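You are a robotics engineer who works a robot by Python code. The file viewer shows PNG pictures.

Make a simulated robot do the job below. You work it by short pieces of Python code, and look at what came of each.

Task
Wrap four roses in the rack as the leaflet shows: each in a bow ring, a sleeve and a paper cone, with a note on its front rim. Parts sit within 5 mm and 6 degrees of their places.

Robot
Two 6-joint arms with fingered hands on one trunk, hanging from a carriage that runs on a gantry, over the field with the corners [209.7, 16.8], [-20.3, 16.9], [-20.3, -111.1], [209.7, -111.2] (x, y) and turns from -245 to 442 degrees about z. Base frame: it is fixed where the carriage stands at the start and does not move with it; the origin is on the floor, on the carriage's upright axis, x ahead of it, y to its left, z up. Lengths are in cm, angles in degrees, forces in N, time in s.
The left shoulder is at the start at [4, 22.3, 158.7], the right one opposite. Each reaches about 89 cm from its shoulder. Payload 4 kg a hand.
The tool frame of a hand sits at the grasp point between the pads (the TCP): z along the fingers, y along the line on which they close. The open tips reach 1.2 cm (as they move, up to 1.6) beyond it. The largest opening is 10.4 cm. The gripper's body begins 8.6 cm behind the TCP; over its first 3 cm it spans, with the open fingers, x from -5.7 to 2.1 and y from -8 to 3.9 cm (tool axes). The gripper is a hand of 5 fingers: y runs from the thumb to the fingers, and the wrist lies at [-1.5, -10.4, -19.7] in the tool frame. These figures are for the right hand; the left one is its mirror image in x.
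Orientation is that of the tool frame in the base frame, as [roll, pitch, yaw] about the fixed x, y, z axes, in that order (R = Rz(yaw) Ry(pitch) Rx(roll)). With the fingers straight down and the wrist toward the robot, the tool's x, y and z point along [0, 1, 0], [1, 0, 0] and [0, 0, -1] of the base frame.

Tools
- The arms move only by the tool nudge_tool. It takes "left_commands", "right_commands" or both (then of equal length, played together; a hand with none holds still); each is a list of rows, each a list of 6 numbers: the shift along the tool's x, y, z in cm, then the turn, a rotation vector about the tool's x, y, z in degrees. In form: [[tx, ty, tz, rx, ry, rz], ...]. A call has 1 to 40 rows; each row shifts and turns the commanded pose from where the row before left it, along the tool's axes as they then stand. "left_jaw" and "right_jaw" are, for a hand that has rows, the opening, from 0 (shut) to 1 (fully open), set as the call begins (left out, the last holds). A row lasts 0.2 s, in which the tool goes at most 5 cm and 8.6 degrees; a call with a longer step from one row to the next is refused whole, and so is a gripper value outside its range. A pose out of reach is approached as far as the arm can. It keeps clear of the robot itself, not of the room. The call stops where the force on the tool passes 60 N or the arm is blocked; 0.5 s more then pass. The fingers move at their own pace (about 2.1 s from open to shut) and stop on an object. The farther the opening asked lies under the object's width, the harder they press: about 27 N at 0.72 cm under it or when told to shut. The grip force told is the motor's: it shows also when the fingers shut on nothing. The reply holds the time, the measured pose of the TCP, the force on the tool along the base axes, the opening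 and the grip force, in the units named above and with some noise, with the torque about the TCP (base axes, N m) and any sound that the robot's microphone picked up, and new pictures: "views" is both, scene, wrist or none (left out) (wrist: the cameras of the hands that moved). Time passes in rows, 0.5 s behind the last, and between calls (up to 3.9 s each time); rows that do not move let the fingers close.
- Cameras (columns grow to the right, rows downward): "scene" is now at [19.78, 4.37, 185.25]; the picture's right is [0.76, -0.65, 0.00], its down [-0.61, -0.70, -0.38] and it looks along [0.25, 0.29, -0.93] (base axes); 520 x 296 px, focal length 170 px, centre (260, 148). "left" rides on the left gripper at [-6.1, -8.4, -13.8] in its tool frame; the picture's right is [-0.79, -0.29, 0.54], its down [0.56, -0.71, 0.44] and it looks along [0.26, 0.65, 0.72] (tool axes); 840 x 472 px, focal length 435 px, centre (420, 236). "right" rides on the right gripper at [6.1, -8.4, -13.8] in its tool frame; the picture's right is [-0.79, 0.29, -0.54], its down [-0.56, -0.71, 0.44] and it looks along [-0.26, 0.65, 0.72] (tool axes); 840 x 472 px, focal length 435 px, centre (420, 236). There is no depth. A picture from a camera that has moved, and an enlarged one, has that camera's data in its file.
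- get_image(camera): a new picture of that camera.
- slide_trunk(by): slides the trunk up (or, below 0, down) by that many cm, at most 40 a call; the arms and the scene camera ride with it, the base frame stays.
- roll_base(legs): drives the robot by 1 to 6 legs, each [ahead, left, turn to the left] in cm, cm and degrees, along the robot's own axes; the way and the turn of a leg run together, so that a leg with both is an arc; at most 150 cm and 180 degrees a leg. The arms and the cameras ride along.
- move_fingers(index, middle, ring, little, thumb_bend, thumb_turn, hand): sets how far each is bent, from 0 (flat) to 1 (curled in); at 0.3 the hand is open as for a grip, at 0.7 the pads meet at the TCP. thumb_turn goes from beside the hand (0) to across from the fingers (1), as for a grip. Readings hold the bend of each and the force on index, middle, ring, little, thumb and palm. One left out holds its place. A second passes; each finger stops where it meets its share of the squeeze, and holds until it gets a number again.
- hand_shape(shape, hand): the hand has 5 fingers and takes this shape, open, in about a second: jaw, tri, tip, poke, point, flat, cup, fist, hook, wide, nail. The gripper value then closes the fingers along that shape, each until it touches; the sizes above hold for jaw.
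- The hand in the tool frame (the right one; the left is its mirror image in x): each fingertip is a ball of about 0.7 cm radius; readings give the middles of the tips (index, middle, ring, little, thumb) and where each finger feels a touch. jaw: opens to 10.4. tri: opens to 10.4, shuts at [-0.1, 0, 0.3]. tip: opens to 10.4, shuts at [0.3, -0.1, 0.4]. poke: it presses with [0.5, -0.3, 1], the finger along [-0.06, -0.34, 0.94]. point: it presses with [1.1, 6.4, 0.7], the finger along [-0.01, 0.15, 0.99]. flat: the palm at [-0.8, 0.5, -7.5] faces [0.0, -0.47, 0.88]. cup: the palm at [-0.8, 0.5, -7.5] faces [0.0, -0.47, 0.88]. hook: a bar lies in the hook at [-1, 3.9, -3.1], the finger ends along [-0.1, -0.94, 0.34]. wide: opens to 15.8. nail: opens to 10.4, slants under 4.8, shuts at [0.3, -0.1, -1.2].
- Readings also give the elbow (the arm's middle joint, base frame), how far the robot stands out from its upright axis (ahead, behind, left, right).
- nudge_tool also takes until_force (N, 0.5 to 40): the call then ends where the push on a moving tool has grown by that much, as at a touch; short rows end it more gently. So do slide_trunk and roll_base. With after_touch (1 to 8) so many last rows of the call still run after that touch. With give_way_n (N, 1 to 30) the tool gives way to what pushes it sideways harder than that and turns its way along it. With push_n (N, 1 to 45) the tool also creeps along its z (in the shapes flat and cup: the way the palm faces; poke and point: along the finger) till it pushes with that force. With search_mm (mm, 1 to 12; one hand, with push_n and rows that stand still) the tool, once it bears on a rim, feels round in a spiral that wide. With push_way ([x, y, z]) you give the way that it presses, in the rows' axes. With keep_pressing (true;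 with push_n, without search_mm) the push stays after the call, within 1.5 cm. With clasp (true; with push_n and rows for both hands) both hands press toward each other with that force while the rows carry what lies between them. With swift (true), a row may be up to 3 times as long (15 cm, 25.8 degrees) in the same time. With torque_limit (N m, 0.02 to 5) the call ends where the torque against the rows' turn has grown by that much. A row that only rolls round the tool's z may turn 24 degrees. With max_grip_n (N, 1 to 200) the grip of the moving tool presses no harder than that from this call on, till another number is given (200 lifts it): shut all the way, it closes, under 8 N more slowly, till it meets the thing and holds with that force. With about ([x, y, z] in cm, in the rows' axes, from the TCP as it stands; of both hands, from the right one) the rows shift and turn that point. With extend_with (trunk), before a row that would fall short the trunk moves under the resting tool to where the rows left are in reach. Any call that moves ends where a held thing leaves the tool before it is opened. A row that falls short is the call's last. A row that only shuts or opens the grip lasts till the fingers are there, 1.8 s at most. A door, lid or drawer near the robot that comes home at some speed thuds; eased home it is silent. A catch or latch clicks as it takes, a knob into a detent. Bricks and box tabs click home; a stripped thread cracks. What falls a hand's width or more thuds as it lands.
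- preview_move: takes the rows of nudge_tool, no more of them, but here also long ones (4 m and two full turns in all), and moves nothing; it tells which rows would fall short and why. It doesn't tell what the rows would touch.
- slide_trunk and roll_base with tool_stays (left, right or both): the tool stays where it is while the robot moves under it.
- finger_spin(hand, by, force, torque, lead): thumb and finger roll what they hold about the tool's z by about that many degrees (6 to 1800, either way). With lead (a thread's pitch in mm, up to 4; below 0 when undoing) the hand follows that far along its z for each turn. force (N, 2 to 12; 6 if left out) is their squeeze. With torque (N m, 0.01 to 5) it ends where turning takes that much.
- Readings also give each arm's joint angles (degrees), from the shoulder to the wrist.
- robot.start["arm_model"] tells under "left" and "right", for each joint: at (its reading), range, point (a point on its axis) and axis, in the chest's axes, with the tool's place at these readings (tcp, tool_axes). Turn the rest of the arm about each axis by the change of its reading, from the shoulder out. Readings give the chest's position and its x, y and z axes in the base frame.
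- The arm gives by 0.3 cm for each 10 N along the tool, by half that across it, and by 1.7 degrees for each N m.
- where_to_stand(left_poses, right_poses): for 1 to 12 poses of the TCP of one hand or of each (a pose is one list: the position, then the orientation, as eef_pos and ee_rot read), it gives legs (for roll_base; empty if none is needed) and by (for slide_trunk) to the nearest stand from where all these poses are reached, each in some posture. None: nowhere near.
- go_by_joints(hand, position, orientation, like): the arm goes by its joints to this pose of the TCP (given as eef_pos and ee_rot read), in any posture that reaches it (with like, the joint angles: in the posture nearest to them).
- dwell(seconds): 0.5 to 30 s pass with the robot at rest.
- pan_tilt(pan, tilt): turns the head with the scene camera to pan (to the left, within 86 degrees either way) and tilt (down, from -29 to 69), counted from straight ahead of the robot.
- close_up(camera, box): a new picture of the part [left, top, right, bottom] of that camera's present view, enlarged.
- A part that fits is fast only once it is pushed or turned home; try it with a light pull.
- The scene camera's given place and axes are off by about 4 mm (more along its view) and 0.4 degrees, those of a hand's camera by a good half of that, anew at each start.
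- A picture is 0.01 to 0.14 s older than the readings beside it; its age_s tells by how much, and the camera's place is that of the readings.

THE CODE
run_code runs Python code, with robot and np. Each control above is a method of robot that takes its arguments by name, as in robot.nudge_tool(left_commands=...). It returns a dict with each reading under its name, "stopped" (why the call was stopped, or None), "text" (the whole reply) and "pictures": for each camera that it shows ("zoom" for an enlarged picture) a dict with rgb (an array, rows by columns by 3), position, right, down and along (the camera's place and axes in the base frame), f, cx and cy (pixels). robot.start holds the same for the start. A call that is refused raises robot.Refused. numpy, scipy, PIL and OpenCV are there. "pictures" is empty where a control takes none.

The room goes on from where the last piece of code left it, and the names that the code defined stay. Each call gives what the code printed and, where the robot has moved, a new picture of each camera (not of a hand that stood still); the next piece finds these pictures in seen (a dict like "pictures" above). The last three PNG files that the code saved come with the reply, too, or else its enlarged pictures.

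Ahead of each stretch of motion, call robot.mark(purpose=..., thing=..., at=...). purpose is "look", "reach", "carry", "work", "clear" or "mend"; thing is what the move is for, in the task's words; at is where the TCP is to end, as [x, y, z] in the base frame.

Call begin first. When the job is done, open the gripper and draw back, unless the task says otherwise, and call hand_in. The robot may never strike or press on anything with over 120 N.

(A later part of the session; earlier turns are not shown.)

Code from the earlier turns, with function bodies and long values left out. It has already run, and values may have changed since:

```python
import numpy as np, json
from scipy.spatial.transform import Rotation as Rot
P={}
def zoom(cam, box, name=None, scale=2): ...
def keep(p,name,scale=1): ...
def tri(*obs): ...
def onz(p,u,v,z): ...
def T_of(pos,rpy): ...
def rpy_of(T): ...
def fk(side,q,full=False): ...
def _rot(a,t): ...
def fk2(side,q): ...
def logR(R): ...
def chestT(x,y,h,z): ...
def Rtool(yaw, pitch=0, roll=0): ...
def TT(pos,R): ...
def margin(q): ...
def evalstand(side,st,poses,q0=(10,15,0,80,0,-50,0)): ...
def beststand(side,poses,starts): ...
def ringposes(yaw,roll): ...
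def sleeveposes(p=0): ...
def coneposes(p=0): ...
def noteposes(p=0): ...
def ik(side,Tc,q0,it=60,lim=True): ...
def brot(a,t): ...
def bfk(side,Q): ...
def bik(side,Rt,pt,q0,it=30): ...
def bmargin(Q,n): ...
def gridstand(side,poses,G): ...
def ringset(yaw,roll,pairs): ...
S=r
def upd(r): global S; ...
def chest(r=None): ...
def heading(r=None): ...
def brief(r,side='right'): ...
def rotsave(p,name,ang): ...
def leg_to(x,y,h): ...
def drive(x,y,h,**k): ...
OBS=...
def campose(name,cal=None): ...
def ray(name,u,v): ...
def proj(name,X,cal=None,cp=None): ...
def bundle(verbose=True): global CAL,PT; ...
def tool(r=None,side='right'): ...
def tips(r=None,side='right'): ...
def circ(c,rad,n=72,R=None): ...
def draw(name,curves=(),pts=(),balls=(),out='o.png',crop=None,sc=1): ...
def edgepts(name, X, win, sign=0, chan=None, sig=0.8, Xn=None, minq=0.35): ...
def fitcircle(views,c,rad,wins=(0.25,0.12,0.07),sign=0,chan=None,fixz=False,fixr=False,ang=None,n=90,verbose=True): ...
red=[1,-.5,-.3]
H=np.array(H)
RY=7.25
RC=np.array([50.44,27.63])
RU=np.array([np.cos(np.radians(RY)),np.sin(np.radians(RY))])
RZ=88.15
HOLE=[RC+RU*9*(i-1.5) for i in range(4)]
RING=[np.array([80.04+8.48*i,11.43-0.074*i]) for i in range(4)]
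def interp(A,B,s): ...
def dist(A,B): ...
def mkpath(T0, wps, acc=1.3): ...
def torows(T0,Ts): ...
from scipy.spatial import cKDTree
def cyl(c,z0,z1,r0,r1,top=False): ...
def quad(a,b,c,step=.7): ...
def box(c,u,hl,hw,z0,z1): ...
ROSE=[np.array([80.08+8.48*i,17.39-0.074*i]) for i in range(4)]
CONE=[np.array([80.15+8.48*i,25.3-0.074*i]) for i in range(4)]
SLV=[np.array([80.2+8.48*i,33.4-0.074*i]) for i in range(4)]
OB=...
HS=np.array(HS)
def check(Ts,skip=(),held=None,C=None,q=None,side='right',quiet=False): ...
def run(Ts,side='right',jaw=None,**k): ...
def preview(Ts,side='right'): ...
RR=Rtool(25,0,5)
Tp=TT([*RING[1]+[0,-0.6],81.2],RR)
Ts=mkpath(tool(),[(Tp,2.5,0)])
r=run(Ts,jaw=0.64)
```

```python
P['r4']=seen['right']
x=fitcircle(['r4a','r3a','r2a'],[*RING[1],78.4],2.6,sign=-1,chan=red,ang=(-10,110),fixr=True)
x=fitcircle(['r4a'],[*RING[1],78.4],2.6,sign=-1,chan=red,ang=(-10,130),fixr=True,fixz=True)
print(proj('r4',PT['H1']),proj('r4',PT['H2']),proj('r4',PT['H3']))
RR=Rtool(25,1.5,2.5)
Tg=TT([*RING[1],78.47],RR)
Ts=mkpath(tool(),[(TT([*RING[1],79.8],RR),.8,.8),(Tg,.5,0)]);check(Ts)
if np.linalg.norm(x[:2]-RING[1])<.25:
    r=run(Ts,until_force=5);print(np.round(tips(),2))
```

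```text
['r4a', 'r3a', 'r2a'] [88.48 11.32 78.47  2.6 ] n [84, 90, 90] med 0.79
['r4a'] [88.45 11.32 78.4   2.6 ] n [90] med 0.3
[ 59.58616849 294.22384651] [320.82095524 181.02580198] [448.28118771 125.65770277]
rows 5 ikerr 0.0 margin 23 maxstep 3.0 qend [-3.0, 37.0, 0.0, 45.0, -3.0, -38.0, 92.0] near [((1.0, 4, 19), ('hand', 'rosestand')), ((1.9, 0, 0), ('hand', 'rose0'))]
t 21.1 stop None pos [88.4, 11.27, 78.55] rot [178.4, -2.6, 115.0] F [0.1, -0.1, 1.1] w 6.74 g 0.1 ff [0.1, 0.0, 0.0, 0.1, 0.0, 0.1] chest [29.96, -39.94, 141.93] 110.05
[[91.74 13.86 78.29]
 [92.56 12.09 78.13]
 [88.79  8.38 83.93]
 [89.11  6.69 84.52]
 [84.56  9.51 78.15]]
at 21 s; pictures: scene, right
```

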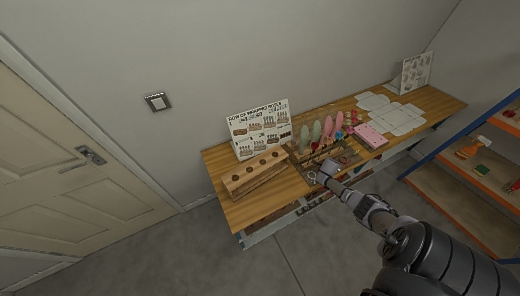

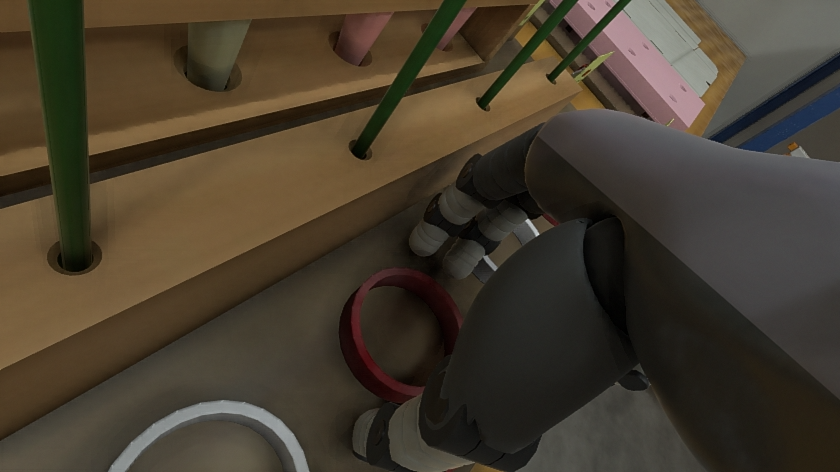

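```python
r=run([TT([*RING[1],78.45],RR)]*4,jaw=0.3,max_grip_n=5);print(r['text']);print(np.round(tips(),2))
zoom('right',[270,190,570,470],'r5a',1)
```

```text
t 22.4 stop None pos [88.66, 11.51, 78.4] rot [178.3, -2.6, 115.0] F [-0.1, -0.7, 1.0] w 4.47 g 5.2 ff [2.8, 1.8, 0.0, 0.1, 4.4, 0.0] chest [29.97, -39.94, 141.93] 110.05
clock: 22.4
left_eef_pos: [-20.02, -7.7, 101.08]
left_ee_rot: [-179.9, -0.1, -159.8]
left_ft_force: [-0.7, -0.7, -0.1]
left_mean force: [0.09, -0.11, -0.29]
left_ft_torque: [0.05, -0.03, 0.03]
left_width: 10.37
left_grip_force: 0.0
left_shape: jaw
left_bend: [0.3, 0.3, 0.3, 0.3, 0.3, 0.98]
left_finger forces: [0.1, 0.1, 0.0, 0.0, 0.0, 0.0]
left_fingertips: [[-1.07, 5.86, 0.3], [0.99, 5.89, 0.38], [3.06, 5.95, 0.01], [5.46, 5.42, -1.85], [0.03, -5.95, 0.17]]
left_joint angles: [0.3, 22.1, 0.0, 115.7, 18.0, -77.6, 9.6]
left_elbow: [-5.64, -45.22, 110.11]
right_eef_pos: [88.66, 11.51, 78.4]
right_ee_rot: [178.3, -2.6, 115.0]
right_ft_force: [-0.1, -0.7, 1.0]
right_mean force: [0.01, 0.01, 0.57]
right_ft_torque: [0.02, -0.02, -0.01]
right_width: 4.47
right_grip_force: 5.2
right_shape: tri
right_bend: [0.53, 0.53, 0.97, 0.98, 0.52, 1.0]
right_finger forces: [2.8, 1.8, 0.0, 0.1, 4.4, 0.0]
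right_fingertips: [[0.82, 2.95, 0.4], [-0.99, 2.95, 0.35], [-2.58, -0.67, -5.95], [-4.22, -1.01, -6.4], [0.05, -3.14, 0.31]]
right_touch: [[0.84, 2.41, 0.5], [-0.79, 2.36, 0.39], -, -, [0.02, -2.67, 0.36]]
right_joint angles: [-2.4, 36.4, 0.0, 44.4, -3.6, -37.4, 91.8]
right_elbow: [68.14, -20.16, 113.96]
right joints allow a turn about the tool's z of: [30.0, -30.0]
trunk travel left (down, up): [-59.3, 20.7]
robot x, y, heading: [29.84, -40.14, 110.2]
stands out: [55.2, 9.4, 42.1, 79.2]
chest position: [29.97, -39.94, 141.93]
chest axes: [[-0.3429, 0.9394, 0.0], [-0.9394, -0.3429, -0.0001], [-0.0001, 0.0, 1.0]]
head pan, tilt: [-48.1, 52.0]
[[90.99 13.52 78.13]
 [91.75 11.88 78.09]
 [89.1   8.57 84.2 ]
 [89.48  6.92 84.57]
 [85.79 10.25 78.  ]]
at 22 s; pictures: scene, right, r5a.png
```

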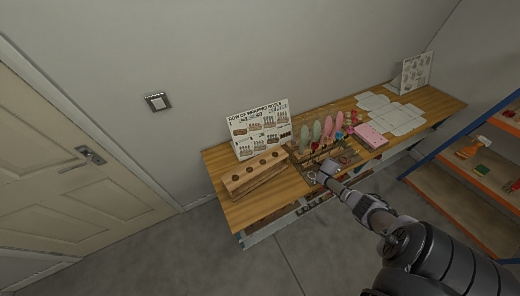

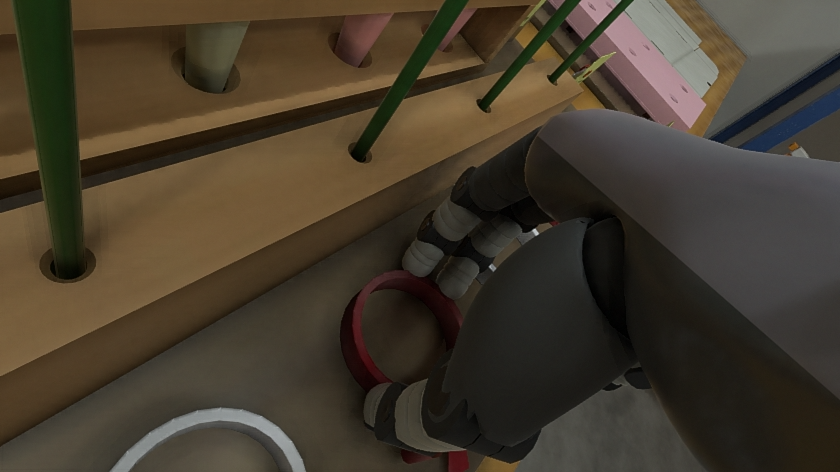

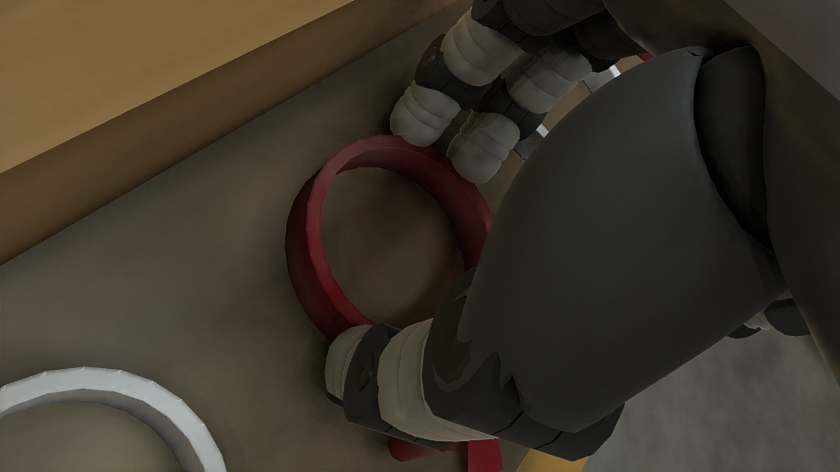

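```python
x=fitcircle(['r5a'],[*RING[1],78.4],2.6,sign=-1,chan=red,ang=(20,100),fixr=True,fixz=True)
x=fitcircle(['r5a'],[*RING[1],78.4],2.26,sign=1,chan=red,ang=(100,170),fixr=True,fixz=True)
def Rz(a): return Rot.from_euler('z',a,degrees=True).as_matrix()
Tobj=TT([*RING[1]+[.02,.02],77.2],Rz(-0.5));Gr=np.linalg.inv(tool())@Tobj;print(np.round(Gr,2))
draw('r5a',curves=[circ(Tobj[:3,3]+[0,0,1.2],2.6),circ(Tobj[:3,3]+[0,0,1.2],2.26),circ(Tobj[:3,3],2.6)],out='a.png')
def heldpts(G,pts):
    pts=np.array(pts,float);return np.c_[pts[:,:3]@G[:3,:3].T+G[:3,3],pts[:,3]]
RINGS=[(2.3*np.cos(a),2.3*np.sin(a),.6,.6) for a in np.linspace(0,6.28,10)]+[(-2.5,-3.2,.8,.8),(2.5,-3.2,.8,.8),(-1.6,-5,.3,.3),(1.6,-5,.3,.3)]
def place_pose(G,pos,yaw): return TT(pos,Rz(yaw))@np.linalg.inv(G)
def shift(T,d): T=T.copy();T[:3,3]+=d;return T
def ringcarry(G,h,dz=1.2):
    T0=tool();Te=place_pose(G,[*HOLE[h],RZ+dz],RY);p0=T0[:3,3]
    w1=shift(T0,[0,-.3,3.0]);w2=interp(T0,Te,.2);w2[:3,3]=[min(p0[0]-9,74),9,p0[2]+12]
    w3=shift(Te,[2.0,-1.2,2.8])
    return mkpath(T0,[(w1,1.5,2),(w2,4,7),(w3,4.3,3),(Te,1.5,0)])
Ts=ringcarry(Gr,0);check(Ts,held=heldpts(Gr,RINGS));preview(Ts)
```

```text
['r5a'] [88.51 11.23 78.4   2.6 ] n [72] med 0.44
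['r5a'] [88.56 11.26 78.4   2.26] n [90] med 0.27
[[-0.43  0.9   0.05 -0.13]
 [ 0.9   0.43  0.03 -0.2 ]
 [ 0.01  0.05 -1.    1.19]
 [ 0.    0.    0.    1.  ]]
rows 18 ikerr 0.01 margin 15 maxstep 11.0 qend [31.0, -8.0, 0.0, 49.0, -46.0, -76.0, 92.0] near [((1.2, 17, 11), ('held', 'rack')), ((1.3, 0, 19), ('hand', 'rosestand')), ((1.8, 0, 2), ('held', 'rosestand')), ((1.8, 1, 0), ('hand', 'rose0'))]
every row is in reach
right fingertips at the last pose, as now bent (base frame): [[39.1, 28.2, 90.4], [40.1, 26.7, 90.3], [37.9, 23.1, 96.4], [38.5, 21.6, 97.0], [34.4, 24.3, 90.3]]
at 22 s; pictures: scene, a.png
```

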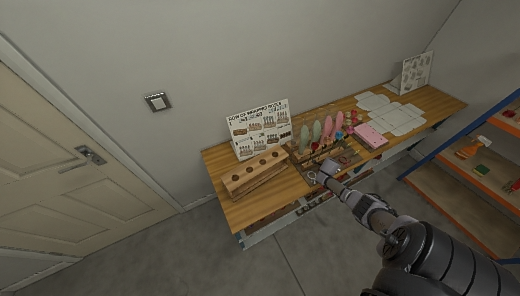

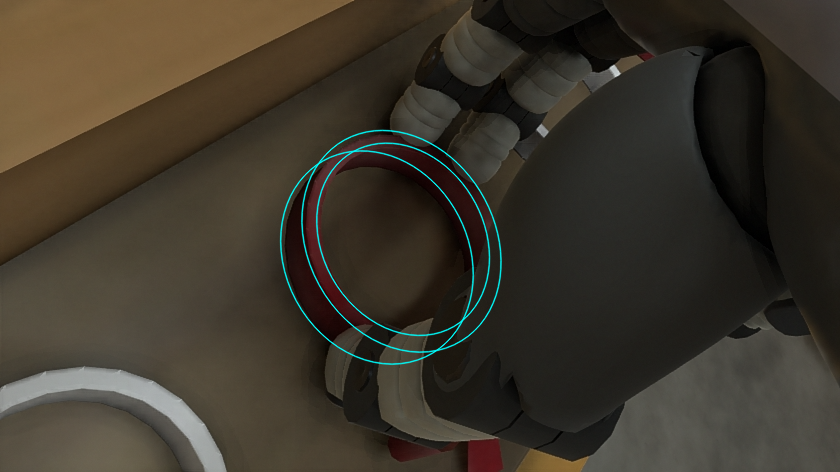

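```python
robot.mark(purpose='carry',thing='red bow ring',at=shift(Ts[-1],[0,0,-1.2])[:3,3].tolist())
r=run(Ts);print(np.round(Ts[-1][:3,3],2))
zoom('right',[230,190,570,470],'r6a',1)
zoom('scene',[205,150,275,200],'s6a',2)
```

```text
t 26.4 stop None pos [37.06, 25.82, 90.52] rot [178.7, -2.5, 122.9] F [0.2, 0.1, 1.0] w 4.38 g 5.1 ff [2.8, 1.9, 0.1, 0.0, 4.9, 0.0] chest [29.97, -39.95, 141.93] 110.05
[37.15 26.08 90.55]
at 26 s; pictures: scene, right, r6a.png, s6a.png
```

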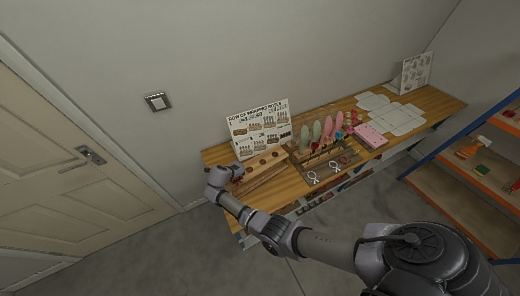

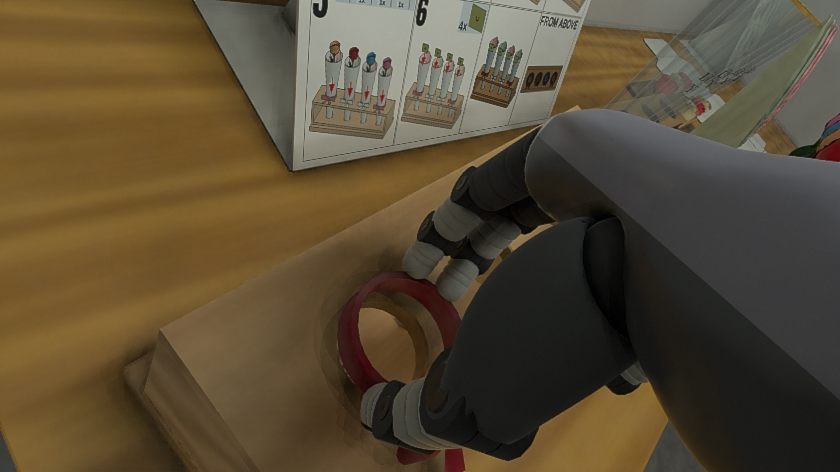

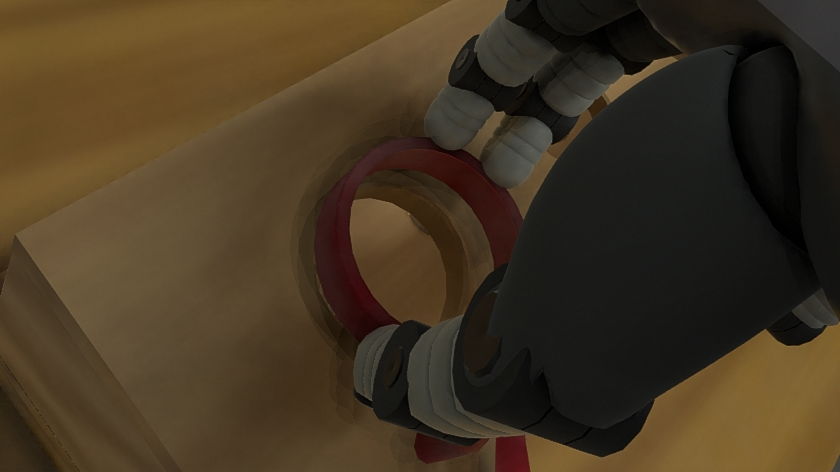

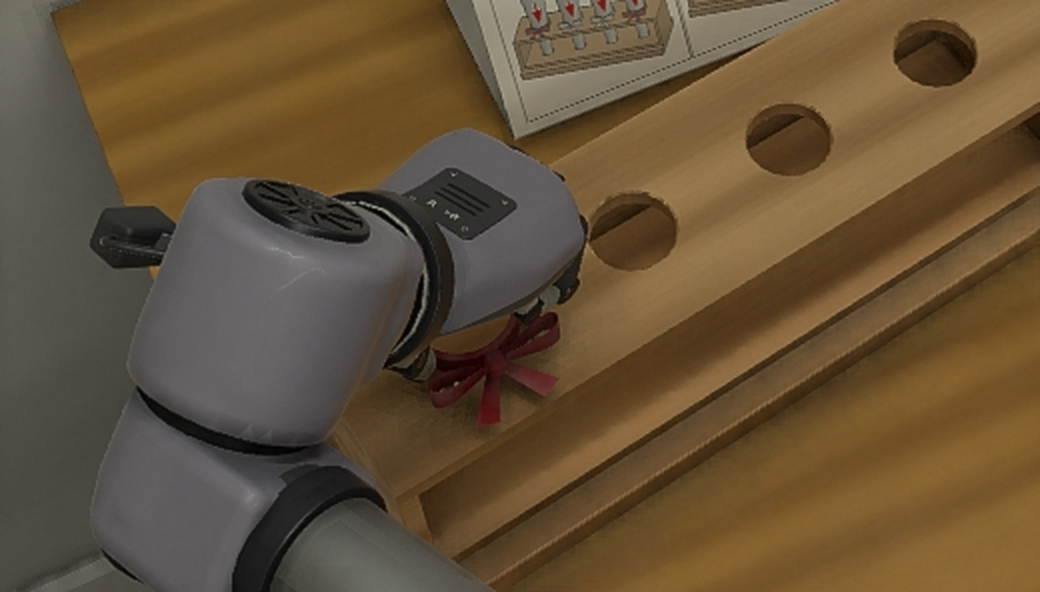

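```python
P['r6']=seen['right']
OBS['BL'].append(('r6a',17,235));OBS['LB'].append(('r6',293,170))
OBS['H1']+=[('r4',62,296)];OBS['H2']+=[('r4a',263,94)];OBS['H3']+=[('r4',447,127)]
bundle()
T=tool()@Gr
draw('r6a',curves=[circ(T[:3,3]+[0,0,1.2],2.6),circ(T[:3,3]+[0,0,1.2],2.26),circ([*HOLE[0],RZ],2.1)],out='a.png',crop=[250,100,600,470],sc=2)
```

```text
rms 0.47430007856928197 []
s [-0.02 -0.01  0.38 -0.2   0.13 -0.41] [0.16 0.17 0.13 0.07 0.09 0.05]
r [ 0.11  0.06  0.13  0.14 -0.12  0.37] [0.08 0.07 0.11 0.07 0.06 0.09]
l [-0.28 -0.04  0.43  0.02 -0.08 -0.03] [0.2  0.14 0.19 0.14 0.17 0.15]
TC [75.12  5.93 76.79] [0.13 0.07 0.25]
TCR [119.8    5.62  76.02] [0.49 0.11 0.53]
K1 [80.05  8.32 78.21] [0.07 0.06 0.16]
K2 [88.56  8.23 78.1 ] [0.13 0.08 0.27]
K3 [96.92  8.17 78.37] [0.17 0.08 0.28]
T1a [81.18  6.16 77.16] [0.09 0.07 0.22]
T1b [82.13  6.54 77.18] [0.09 0.07 0.22]
T3a [94.89  6.43 77.36] [0.17 0.08 0.31]
T3b [99.07  6.38 77.28] [0.2  0.08 0.32]
H1 [80.12 17.39 82.21] [0.07 0.07 0.14]
H2 [88.64 17.34 82.1 ] [0.1  0.08 0.17]
H3 [97.17 17.3  82.1 ] [0.12 0.08 0.16]
H4 [105.53  17.16  82.25] [0.18 0.1  0.22]
BL [29.96 30.46 87.75] [0.06 0.12 0.33]
FL [31.3  19.66 89.  ] [0.07 0.16 0.47]
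FR [70.87 24.95 88.21] [0.11 0.08 0.19]
BR [69.45 35.19 88.68] [0.25 0.23 0.56]
LB [45.4  41.81 76.53] [0.1  0.14 0.29]
RSb [77.12 15.95 77.41] [0.07 0.07 0.15]
h4 [63.75 29.32 88.29] [0.14 0.12 0.3 ]
h3 [54.86 28.19 88.19] [0.1  0.11 0.3 ]
h2 [45.92 27.06 88.28] [0.08 0.11 0.28]
h1 [37.06 26.01 88.01] [0.08 0.19 0.47]
at 26 s; pictures: a.png
```

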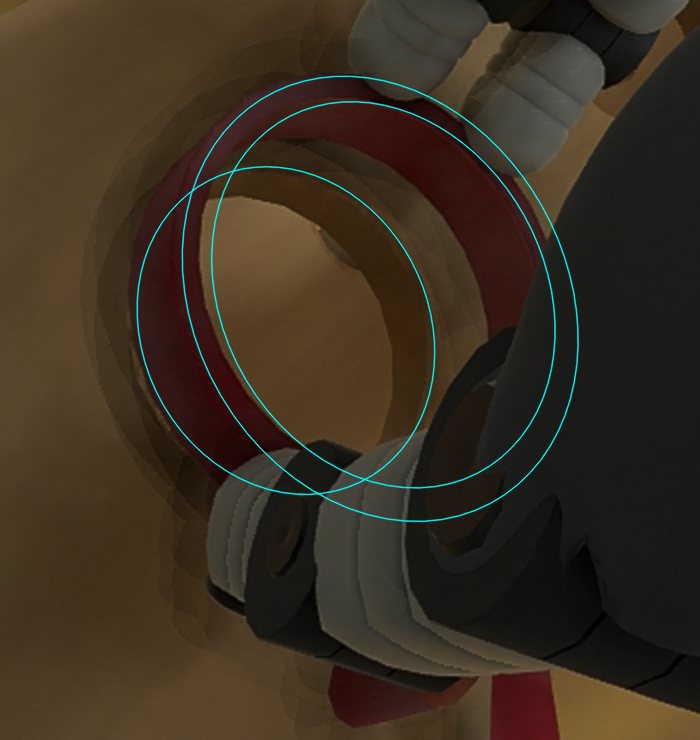

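```python
print(r['right_touch'],r['right_fingertips'])
# ring model from ring 0 (tail tips)
print([np.round(PT[k]-[*RING[0],77.2],2) for k in('T1a','T1b','K1')],[np.round(PT[k]-[*RING[2],77.2],2) for k in('T3a','T3b','K3')])
xo=fitcircle(['r6a'],T[:3,3]+[0,0,1.1],2.6,sign=-1,chan=[1,-1.2,0],ang=(20,110),fixr=True,fixz=True)
xi=fitcircle(['r6a'],T[:3,3]+[0,0,1.1],2.26,sign=1,chan=[1,-1.2,0],ang=(120,185),fixr=True,fixz=True)
xb=fitcircle(['r6a'],T[:3,3]+[0,0,-.1],2.26,sign=1,chan=[1,-1.2,0],ang=(-10,100),fixr=True,fixz=True)
print('pred',T[:3,3],HOLE[0])
print('tail',tri(('r6a',421,463),('s6a',478,426)),tri(('r6a',415,440),('s6a',478,426)))
for u,v in [(478,426),(499,422),(549,396),(558,379)]: print(onz('s6a',u,v,89.3))
print(onz('s6a',496,358,90.3))
```

```text
[[0.76, 2.46, 0.57], [-0.78, 2.27, 0.55], None, None, [0.17, -2.72, 0.4]] [[0.77, 2.81, 0.4], [-0.99, 2.74, 0.34], [-2.77, -0.55, -6.38], [-4.31, -0.79, -7.02], [0.16, -3.28, 0.4]]
[array([ 1.14, -5.27, -0.04]), array([ 2.09, -4.89, -0.02]), array([ 0.01, -3.11,  1.01])] [array([-2.11, -4.85,  0.16]), array([ 2.07, -4.9 ,  0.08]), array([-0.08, -3.11,  1.17])]
['r6a'] [36.87 25.78 90.42  2.6 ] n [75] med 0.23
['r6a'] [36.93 25.81 90.42  2.26] n [90] med 0.25
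['r6a'] [36.9  25.78 89.22  2.26] n [87] med 0.15
pred [36.95371755 25.66444522 89.3213079 ] [37.04793318 25.92631392]
tail (array([35.61, 21.71, 87.08]), [0.21, 0.21]) (array([35.82, 22.03, 86.64]), [0.02, 0.02])
[35.59 20.77 89.3 ]
[36.47 20.52 89.3 ]
[38.88 20.64 89.3 ]
[39.57 21.19 89.3 ]
[37.44 22.88 90.3 ]
at 26 s; pictures: none, as the robot has not moved
```

```python
T0=tool();d=np.r_[HOLE[0]-[36.9,25.79],0]
Ts=mkpath(T0,[(shift(T0,d+[0,0,-.6]),.5,.3),(shift(T0,d+[0,0,-1.3]),.35,0)])
r=run(Ts,until_force=3);print(np.round(tips(),2),r['right_touch'])
zoom('right',[230,190,570,470],'r7a',1)
```

```text
t 28.0 stop stopped in row 4 (right hand): the force on the tool changed by as much as was asked; the commanded pose now lies on the row's line, as far along as the tool got pos [37.27, 26.09, 89.6] rot [178.7, -2.5, 122.9] F [0.3, -1.1, 2.3] w 4.45 g 4.4 ff [3.2, 2.2, 0.1, 0.0, 5.4, 0.0] chest [29.97, -39.94, 141.93] 110.06
[[39.21 28.28 89.3 ]
 [40.12 26.73 89.34]
 [38.34 23.16 95.84]
 [38.98 21.7  96.41]
 [34.53 24.3  89.17]] [[0.78, 2.33, 0.46], [-0.78, 2.28, 0.39], None, None, [0.01, -2.66, 0.37]]
at 28 s; pictures: scene, right, r7a.png
```

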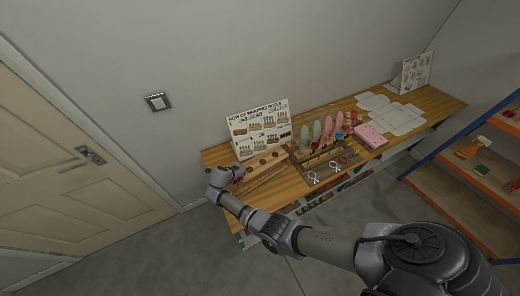

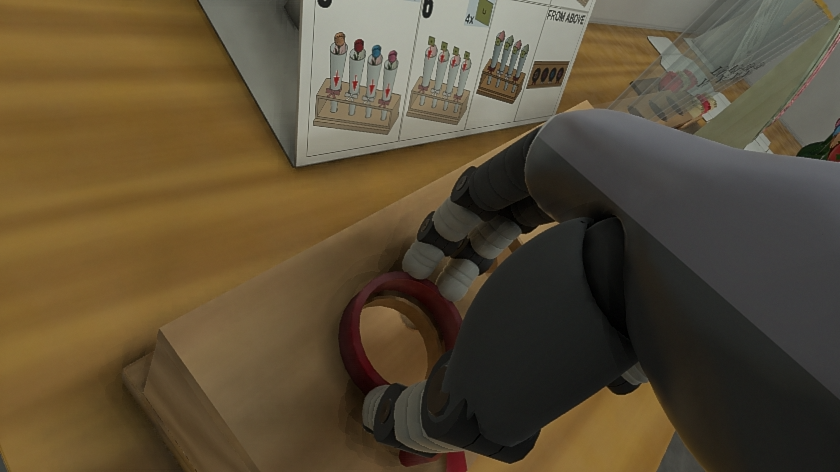

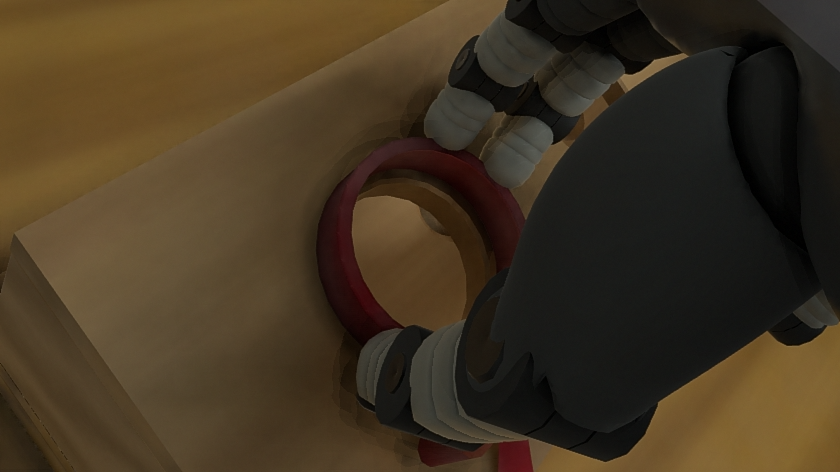

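```python
RZ=88.3
xb=fitcircle(['r7a'],[*HOLE[0],RZ],2.26,sign=1,chan=[1,-1.2,0],ang=(-10,100),fixr=True,fixz=True)
xh=fitcircle(['r7a'],[*HOLE[0],RZ],2.1,wins=(.1,.06),sign=1,ang=(-10,90),fixr=True,fixz=True)
def ringfetch(i):
    T0=tool();Tp=TT([*RING[i]+[0,-.15],80.3],RR)
    w1=shift(T0,[0,0,3.0]);w2=interp(T0,Tp,.75);w2[:3,3]=[min(RING[i][0]-8,74),9,91]
    w3=shift(Tp,[-.8,-1.2,2.5])
    return [T0]*2+mkpath(T0,[(w1,1.5,1.5),(w2,4.3,7),(w3,4,2.5),(Tp,1.5,0)])
Ts=ringfetch(0);e,m,_=check(Ts)
if e<.05 and m>5:
    robot.mark(purpose='reach',thing='white bow ring',at=[*RING[0],78.45])
    r=run(Ts,jaw=0.64);print(np.round(Ts[-1][:3,3],2))
    zoom('right',[230,190,570,470],'r8a',1)
    zoom('scene',[210,160,270,200],'s8a',2)
```

```text
['r7a'] [37.28 25.89 88.3   2.26] n [87] med 0.3
['r7a'] [36.95 26.06 88.3   2.1 ] n [47] med 0.92
rows 18 ikerr 0.0 margin 15 maxstep 9.0 qend [-10.0, 33.0, 0.0, 66.0, -8.0, -54.0, 97.0] near []
t 33.1 stop None pos [80.09, 11.2, 80.53] rot [178.3, -2.3, 114.7] F [0.1, -0.4, -0.2] w 6.44 g 0.0 ff [0.0, 0.1, 0.0, 0.0, 0.0, 0.0] chest [29.97, -39.94, 141.93] 110.05
[80.04 11.28 80.3 ]
at 33 s; pictures: scene, right, r8a.png, s8a.png
```

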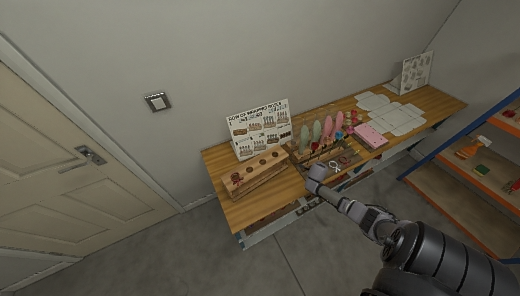

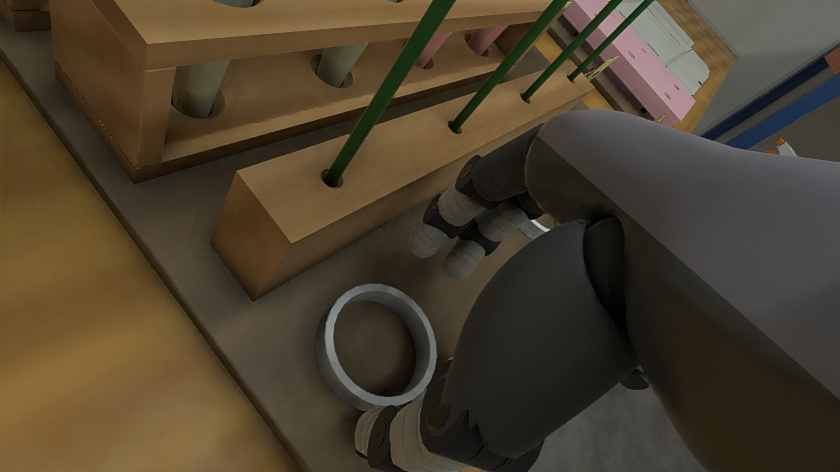

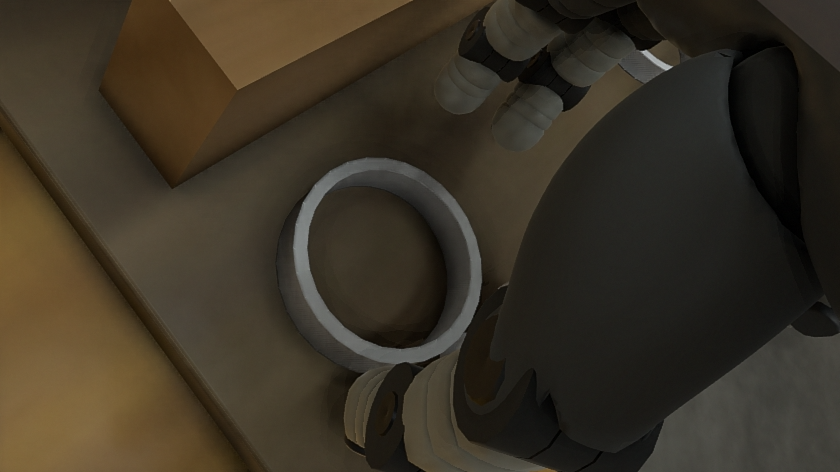

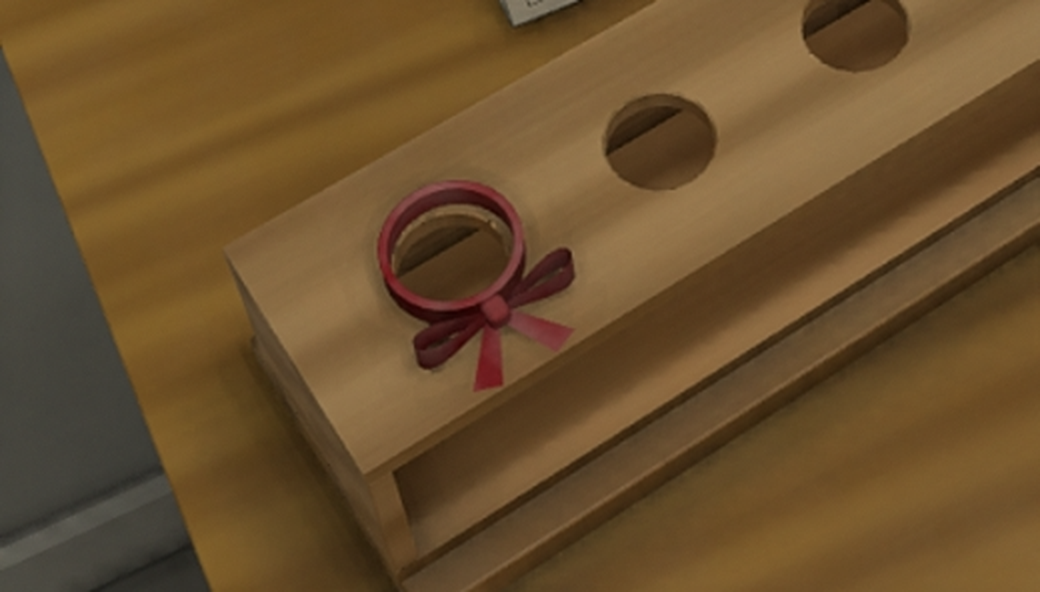

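```python
H=np.array([fitcircle(['s0d','s1c','s2a','s3a']+(['l0'] if i else []),np.r_[HOLE[i],RZ],2.1,sign=1,fixz=True) for i in range(4)])
x=fitcircle(['s8a'],[*HOLE[0],RZ+1.2],2.6,sign=-1,chan=[1,-1.5,0],ang=(10,170),fixr=True,fixz=True)
x=fitcircle(['s8a'],[*HOLE[0],RZ+1.2],2.26,sign=1,chan=[1,-1.5,0],ang=(200,330),fixr=True,fixz=True)
fitcircle(['s8a'],[*HOLE[1],RZ],2.1,sign=1,fixz=True)
t=np.array([onz('s8a',u,v,RZ+.05) for u,v in [(474,390),(503,386),(561,350),(574,329)]]);print(t,np.degrees(np.arctan2(*(t[3]-t[0])[[1,0]])),np.degrees(np.arctan2(*(t[2]-t[1])[[1,0]])),t.mean(0))
x=fitcircle(['r8a'],[*RING[0],78.4],2.26,sign=1,fixr=True,fixz=True)
```

```text
['s0d', 's1c', 's2a', 's3a'] [37.03 25.86 88.3   2.11] n [90, 85, 90, 90] med 0.56
['s0d', 's1c', 's2a', 's3a', 'l0'] [45.97 27.07 88.3   2.11] n [90, 66, 75, 77, 80] med 1.07
['s0d', 's1c', 's2a', 's3a', 'l0'] [54.86 28.2  88.3   2.1 ] n [90, 68, 86, 84, 90] med 1.11
['s0d', 's1c', 's2a', 's3a', 'l0'] [63.75 29.3  88.3   2.08] n [88, 76, 90, 90, 88] med 0.6
['s8a'] [37.16 26.   89.5   2.6 ] n [90] med 0.17
['s8a'] [37.15 26.01 89.5   2.26] n [81] med 0.34
['s8a'] [45.89 26.98 88.3   2.09] n [86] med 0.2
[[35.8  20.95 88.35]
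 [36.76 20.62 88.35]
 [39.11 20.93 88.35]
 [39.86 21.46 88.35]] 7.159751585333302 7.514777544219821 [37.8825 20.99   88.35  ]
['r8a'] [79.96 11.4  78.4   2.26] n [87] med 1.0
at 33 s; pictures: none, as the robot has not moved
```

```python
RC=np.array([50.40,27.59]);HOLE=[RC+RU*9*(i-1.5) for i in range(4)]
def delta(Ts,side='right'): return Ts
def ringgrip(i):
    Tg=TT([*RING[i]+[.03,0],78.42],RR)
    r=run(mkpath(tool(),[(shift(Tg,[0,0,1.0]),.8,.6),(Tg,.5,0)]),until_force=5)
    print(np.round(tips()[[0,1,4]],2))
    r=run([tool()]*4,jaw=0.3,max_grip_n=5);print(r['right_touch'])
    ff=r['right_finger forces'];ok=ff[4]>2 and min(ff[:2])>.5 and 4<r['right_width']<5
    return ok
def ringG(i):
    c=(np.array(S['right_touch'][4])+[0,2.6,0]);c[0]=-.03
    p=tool()@np.r_[c,1];return np.linalg.inv(tool())@TT([p[0],p[1],77.15],Rz(-.5))
ok=ringgrip(0)
if ok:
    Gr=ringG(0);print(np.round(Gr[:3,3],2))
    Ts=ringcarry(Gr,1,1.0);e,m,_=check(Ts,held=heldpts(Gr,RINGS))
    if e<.05 and m>5:
        robot.mark(purpose='carry',thing='white bow ring',at=shift(Ts[-1],[0,0,-1.0])[:3,3].tolist())
        r=run(Ts);print(np.round(Ts[-1][:3,3],2),r['right_touch'])
        zoom('right',[230,190,570,470],'r9a',1)
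```

```text
t 34.4 stop None pos [79.88, 11.36, 78.29] rot [178.5, -2.7, 115.3] F [-0.9, 0.8, -0.6] w 6.44 g 0.1 ff [0.0, 0.0, 0.1, 0.0, 0.0, 0.0] chest [29.96, -39.94, 141.93] 110.05
[[83.19 13.87 78.07]
 [83.96 12.15 78.02]
 [76.18  9.61 77.88]]
t 36.0 stop None pos [79.93, 11.41, 78.3] rot [178.5, -2.7, 115.3] F [0.1, 0.5, 0.9] w 4.62 g 5.0 ff [2.9, 1.9, 0.0, 0.0, 4.5, 0.0] chest [29.98, -39.94, 141.93] 110.05
[[0.81, 2.53, 0.18], [-0.78, 2.48, 0.41], None, None, [-0.11, -2.44, 0.22]]
[-0.07  0.14  1.15]
rows 14 ikerr 0.0 margin 23 maxstep 10.0 qend [26.0, 0.0, 0.0, 58.0, -38.0, -75.0, 85.0] near [((1.2, 13, 11), ('held', 'rack')), ((1.3, 0, 19), ('hand', 'rosestand')), ((1.7, 0, 2), ('held', 'rosestand'))]
t 39.2 stop None pos [45.83, 27.1, 90.47] rot [178.6, -2.6, 122.8] F [0.3, 0.5, -0.7] w 4.62 g 5.1 ff [2.7, 1.8, 0.0, 0.0, 4.3, 0.0] chest [29.97, -39.95, 141.93] 110.05
[45.79 26.95 90.45] [[0.78, 2.47, 0.31], [-0.85, 2.48, 0.36], None, None, [0.04, -2.56, 0.26]]
at 39 s; pictures: scene, right, r9a.png
```

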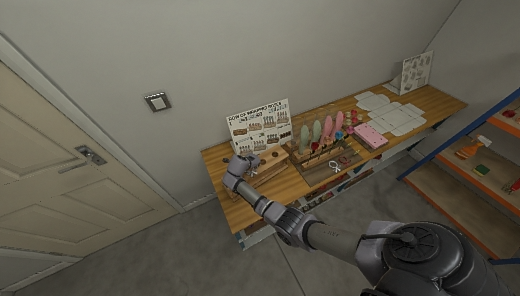

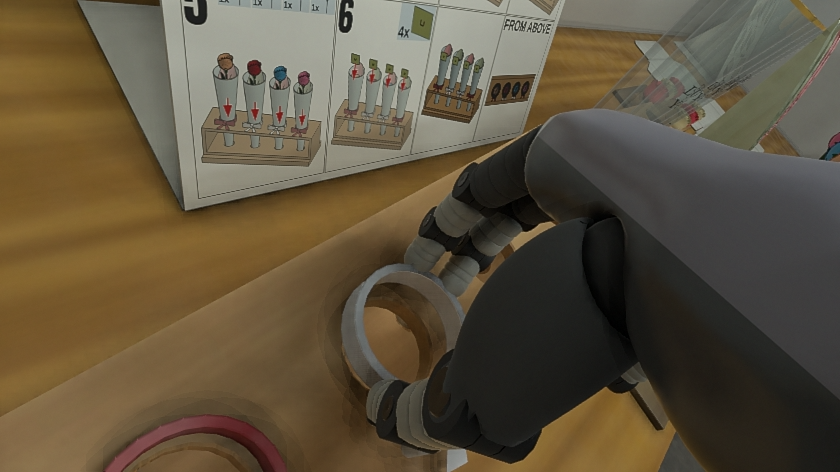

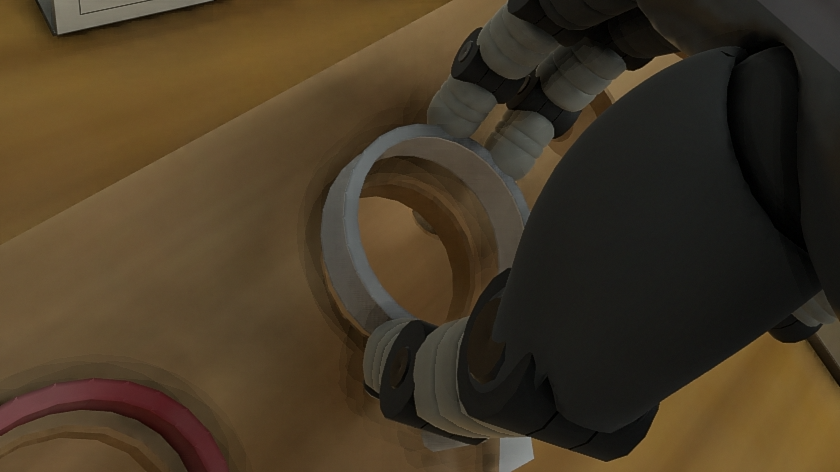

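```python
T=tool()@Gr;print(T[:3,3],HOLE[1])
xo=fitcircle(['r9a'],T[:3,3]+[0,0,1.2],2.6,sign=-1,chan=[-.5,0,1],ang=(30,120),fixr=True,fixz=True)
xi=fitcircle(['r9a'],T[:3,3]+[0,0,1.2],2.26,sign=1,chan=[-.5,0,1],ang=(110,185),fixr=True,fixz=True)
xh=fitcircle(['r9a'],[*HOLE[1],RZ],2.1,wins=(.12,.06),sign=1,ang=(-10,90),fixr=True,fixz=True)
draw('r9a',curves=[circ(xi[:3],2.6),circ(xi[:3],2.26),circ([*HOLE[1],RZ],2.1)],out='a.png',crop=[250,100,600,470],sc=2)
p=zoom('right',[410,20,550,135],'b',1)
p=zoom('right',[190,35,420,175],'c',1)
```

```text
[45.97940949 27.17035512 89.31974915] [45.93597773 27.02210464]
['r9a'] [45.86 27.12 90.52  2.6 ] n [56] med 0.29
['r9a'] [45.87 27.1  90.52  2.26] n [90] med 0.28
['r9a'] [45.85 27.   88.3   2.1 ] n [79] med 1.07
at 39 s; pictures: a.png, b.png, c.png
```

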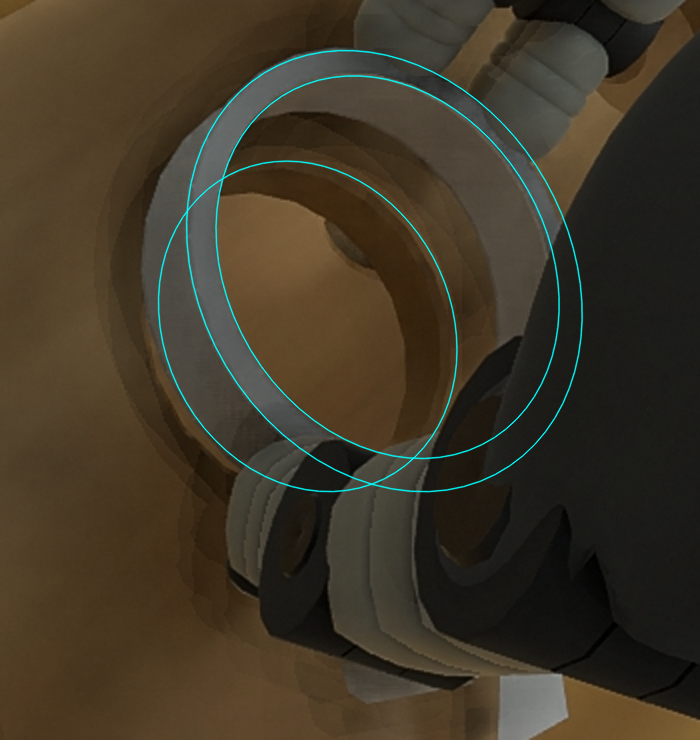

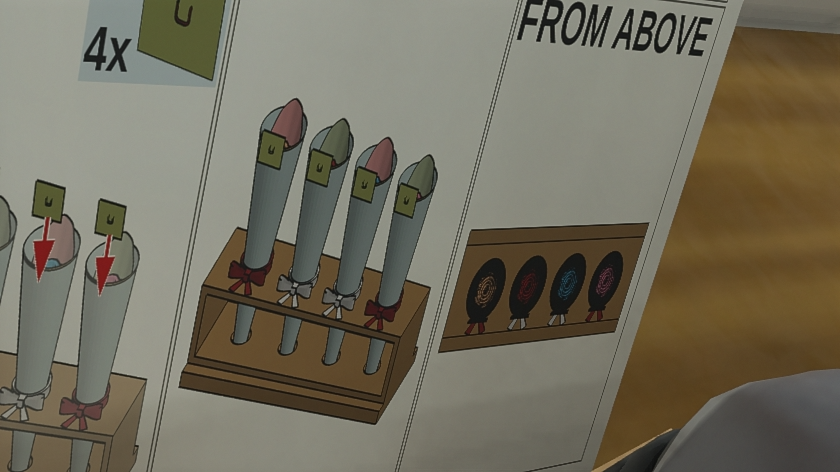

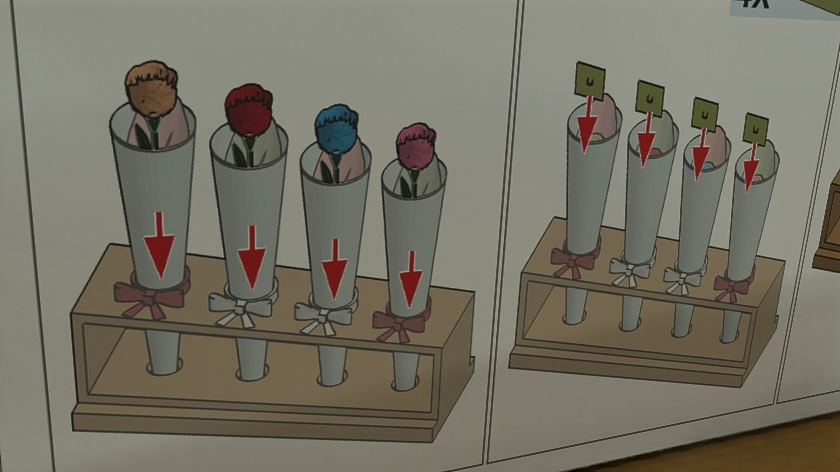

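```python
def setdown(d,depth=1.3,f=2.5):
    T0=tool();d=np.r_[d,0]
    return run(mkpath(T0,[(shift(T0,d+[0,0,-depth*.45]),.5,.3),(shift(T0,d+[0,0,-depth]),.35,0)]),until_force=f)
r=setdown([0,-.1],1.2);print(np.round((tool()@Gr)[:3,3],2))
zoom('right',[230,190,570,470],'r10a',1)
for dx in (0,8,12,16):
    print(dx,evalstand('right',[30+dx,-40,110,142],ringset(25,2.5,[(97,2),(105.5,3)]))[0])
```

```text
t 40.9 stop stopped in row 3 (right hand): the force on the tool changed by as much as was asked; the commanded pose now lies on the row's line, as far along as the tool got pos [45.82, 26.98, 89.3] rot [178.7, -2.6, 122.8] F [0.3, -0.3, 0.8] w 4.62 g 5.2 ff [2.9, 1.8, 0.0, 0.0, 4.5, 0.0] chest [29.97, -39.94, 141.93] 110.05
[45.97 27.05 88.15]
0 -38.278491253114346
8 -33.21651608094607
12 0.5103147081633601
16 16.088809955133527
at 41 s; pictures: scene, right, r10a.png
```

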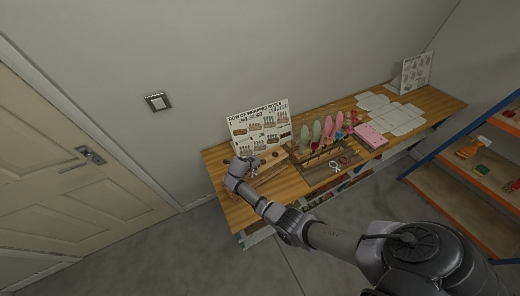

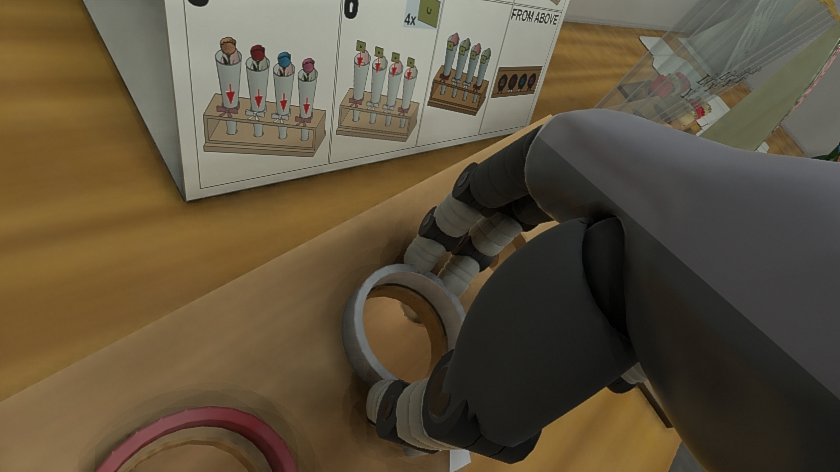

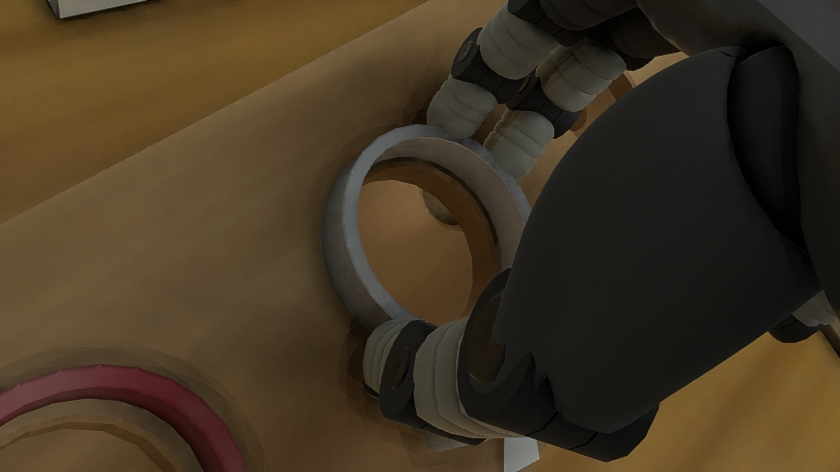

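```python
RZ=88.22
T0=tool();Tp=TT([79.5,8,83.5],RR);w2=interp(T0,Tp,.75);w2[:3,3]=[72,9,91]
Ts=[T0]*2+mkpath(T0,[(shift(T0,[0,0,3]),1.5,1.5),(w2,4.3,7),(Tp,3.5,0)]);e,m,_=check(Ts)
for dx in (4,8,12,16.5): check([shift(Tp,[dx,0,0])],C=shift(chest(),[dx,0,0]),q=_[-1])
if e<.05 and m>5:
    robot.mark(purpose='reach',thing='white bow ring',at=[*RING[2],78.45])
    r=run(Ts,jaw=0.64)
    r=drive(46.5,-40,110);brief(r)
    zoom('scene',[185,150,285,206],'s11a',2)
    zoom('right',[200,150,620,400],'r11a',1)
```

```text
rows 16 ikerr 0.0 margin 24 maxstep 7.0 qend [-21.0, 37.0, 0.0, 82.0, -5.0, -61.0, 102.0] near []
rows 1 ikerr 0.0 margin 45 maxstep 0 qend [-21.0, 37.0, 0.0, 82.0, -5.0, -61.0, 102.0] near []
rows 1 ikerr 0.0 margin 45 maxstep 0 qend [-21.0, 37.0, 0.0, 82.0, -5.0, -61.0, 102.0] near []
rows 1 ikerr 0.0 margin 45 maxstep 0 qend [-21.0, 37.0, 0.0, 82.0, -5.0, -61.0, 102.0] near []
rows 1 ikerr 0.0 margin 45 maxstep 0 qend [-21.0, 37.0, 0.0, 82.0, -5.0, -61.0, 102.0] near []
t 45.6 stop None pos [79.49, 8.03, 83.44] rot [178.5, -2.5, 115.4] F [-1.0, 0.2, 0.4] w 6.64 g 0.1 ff [0.0, 0.1, 0.0, 0.0, 0.1, 0.0] chest [29.96, -39.94, 141.93] 110.05
t 47.4 stop None pos [95.93, 7.82, 83.64] rot [178.4, -2.4, 114.9] F [0.2, 0.4, 0.1] w 6.64 g 0.1 ff [0.1, 0.1, 0.1, 0.0, 0.1, 0.0] chest [46.38, -40.17, 141.92] 109.97
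at 47 s; pictures: scene, right, left, s11a.png, r11a.png
```

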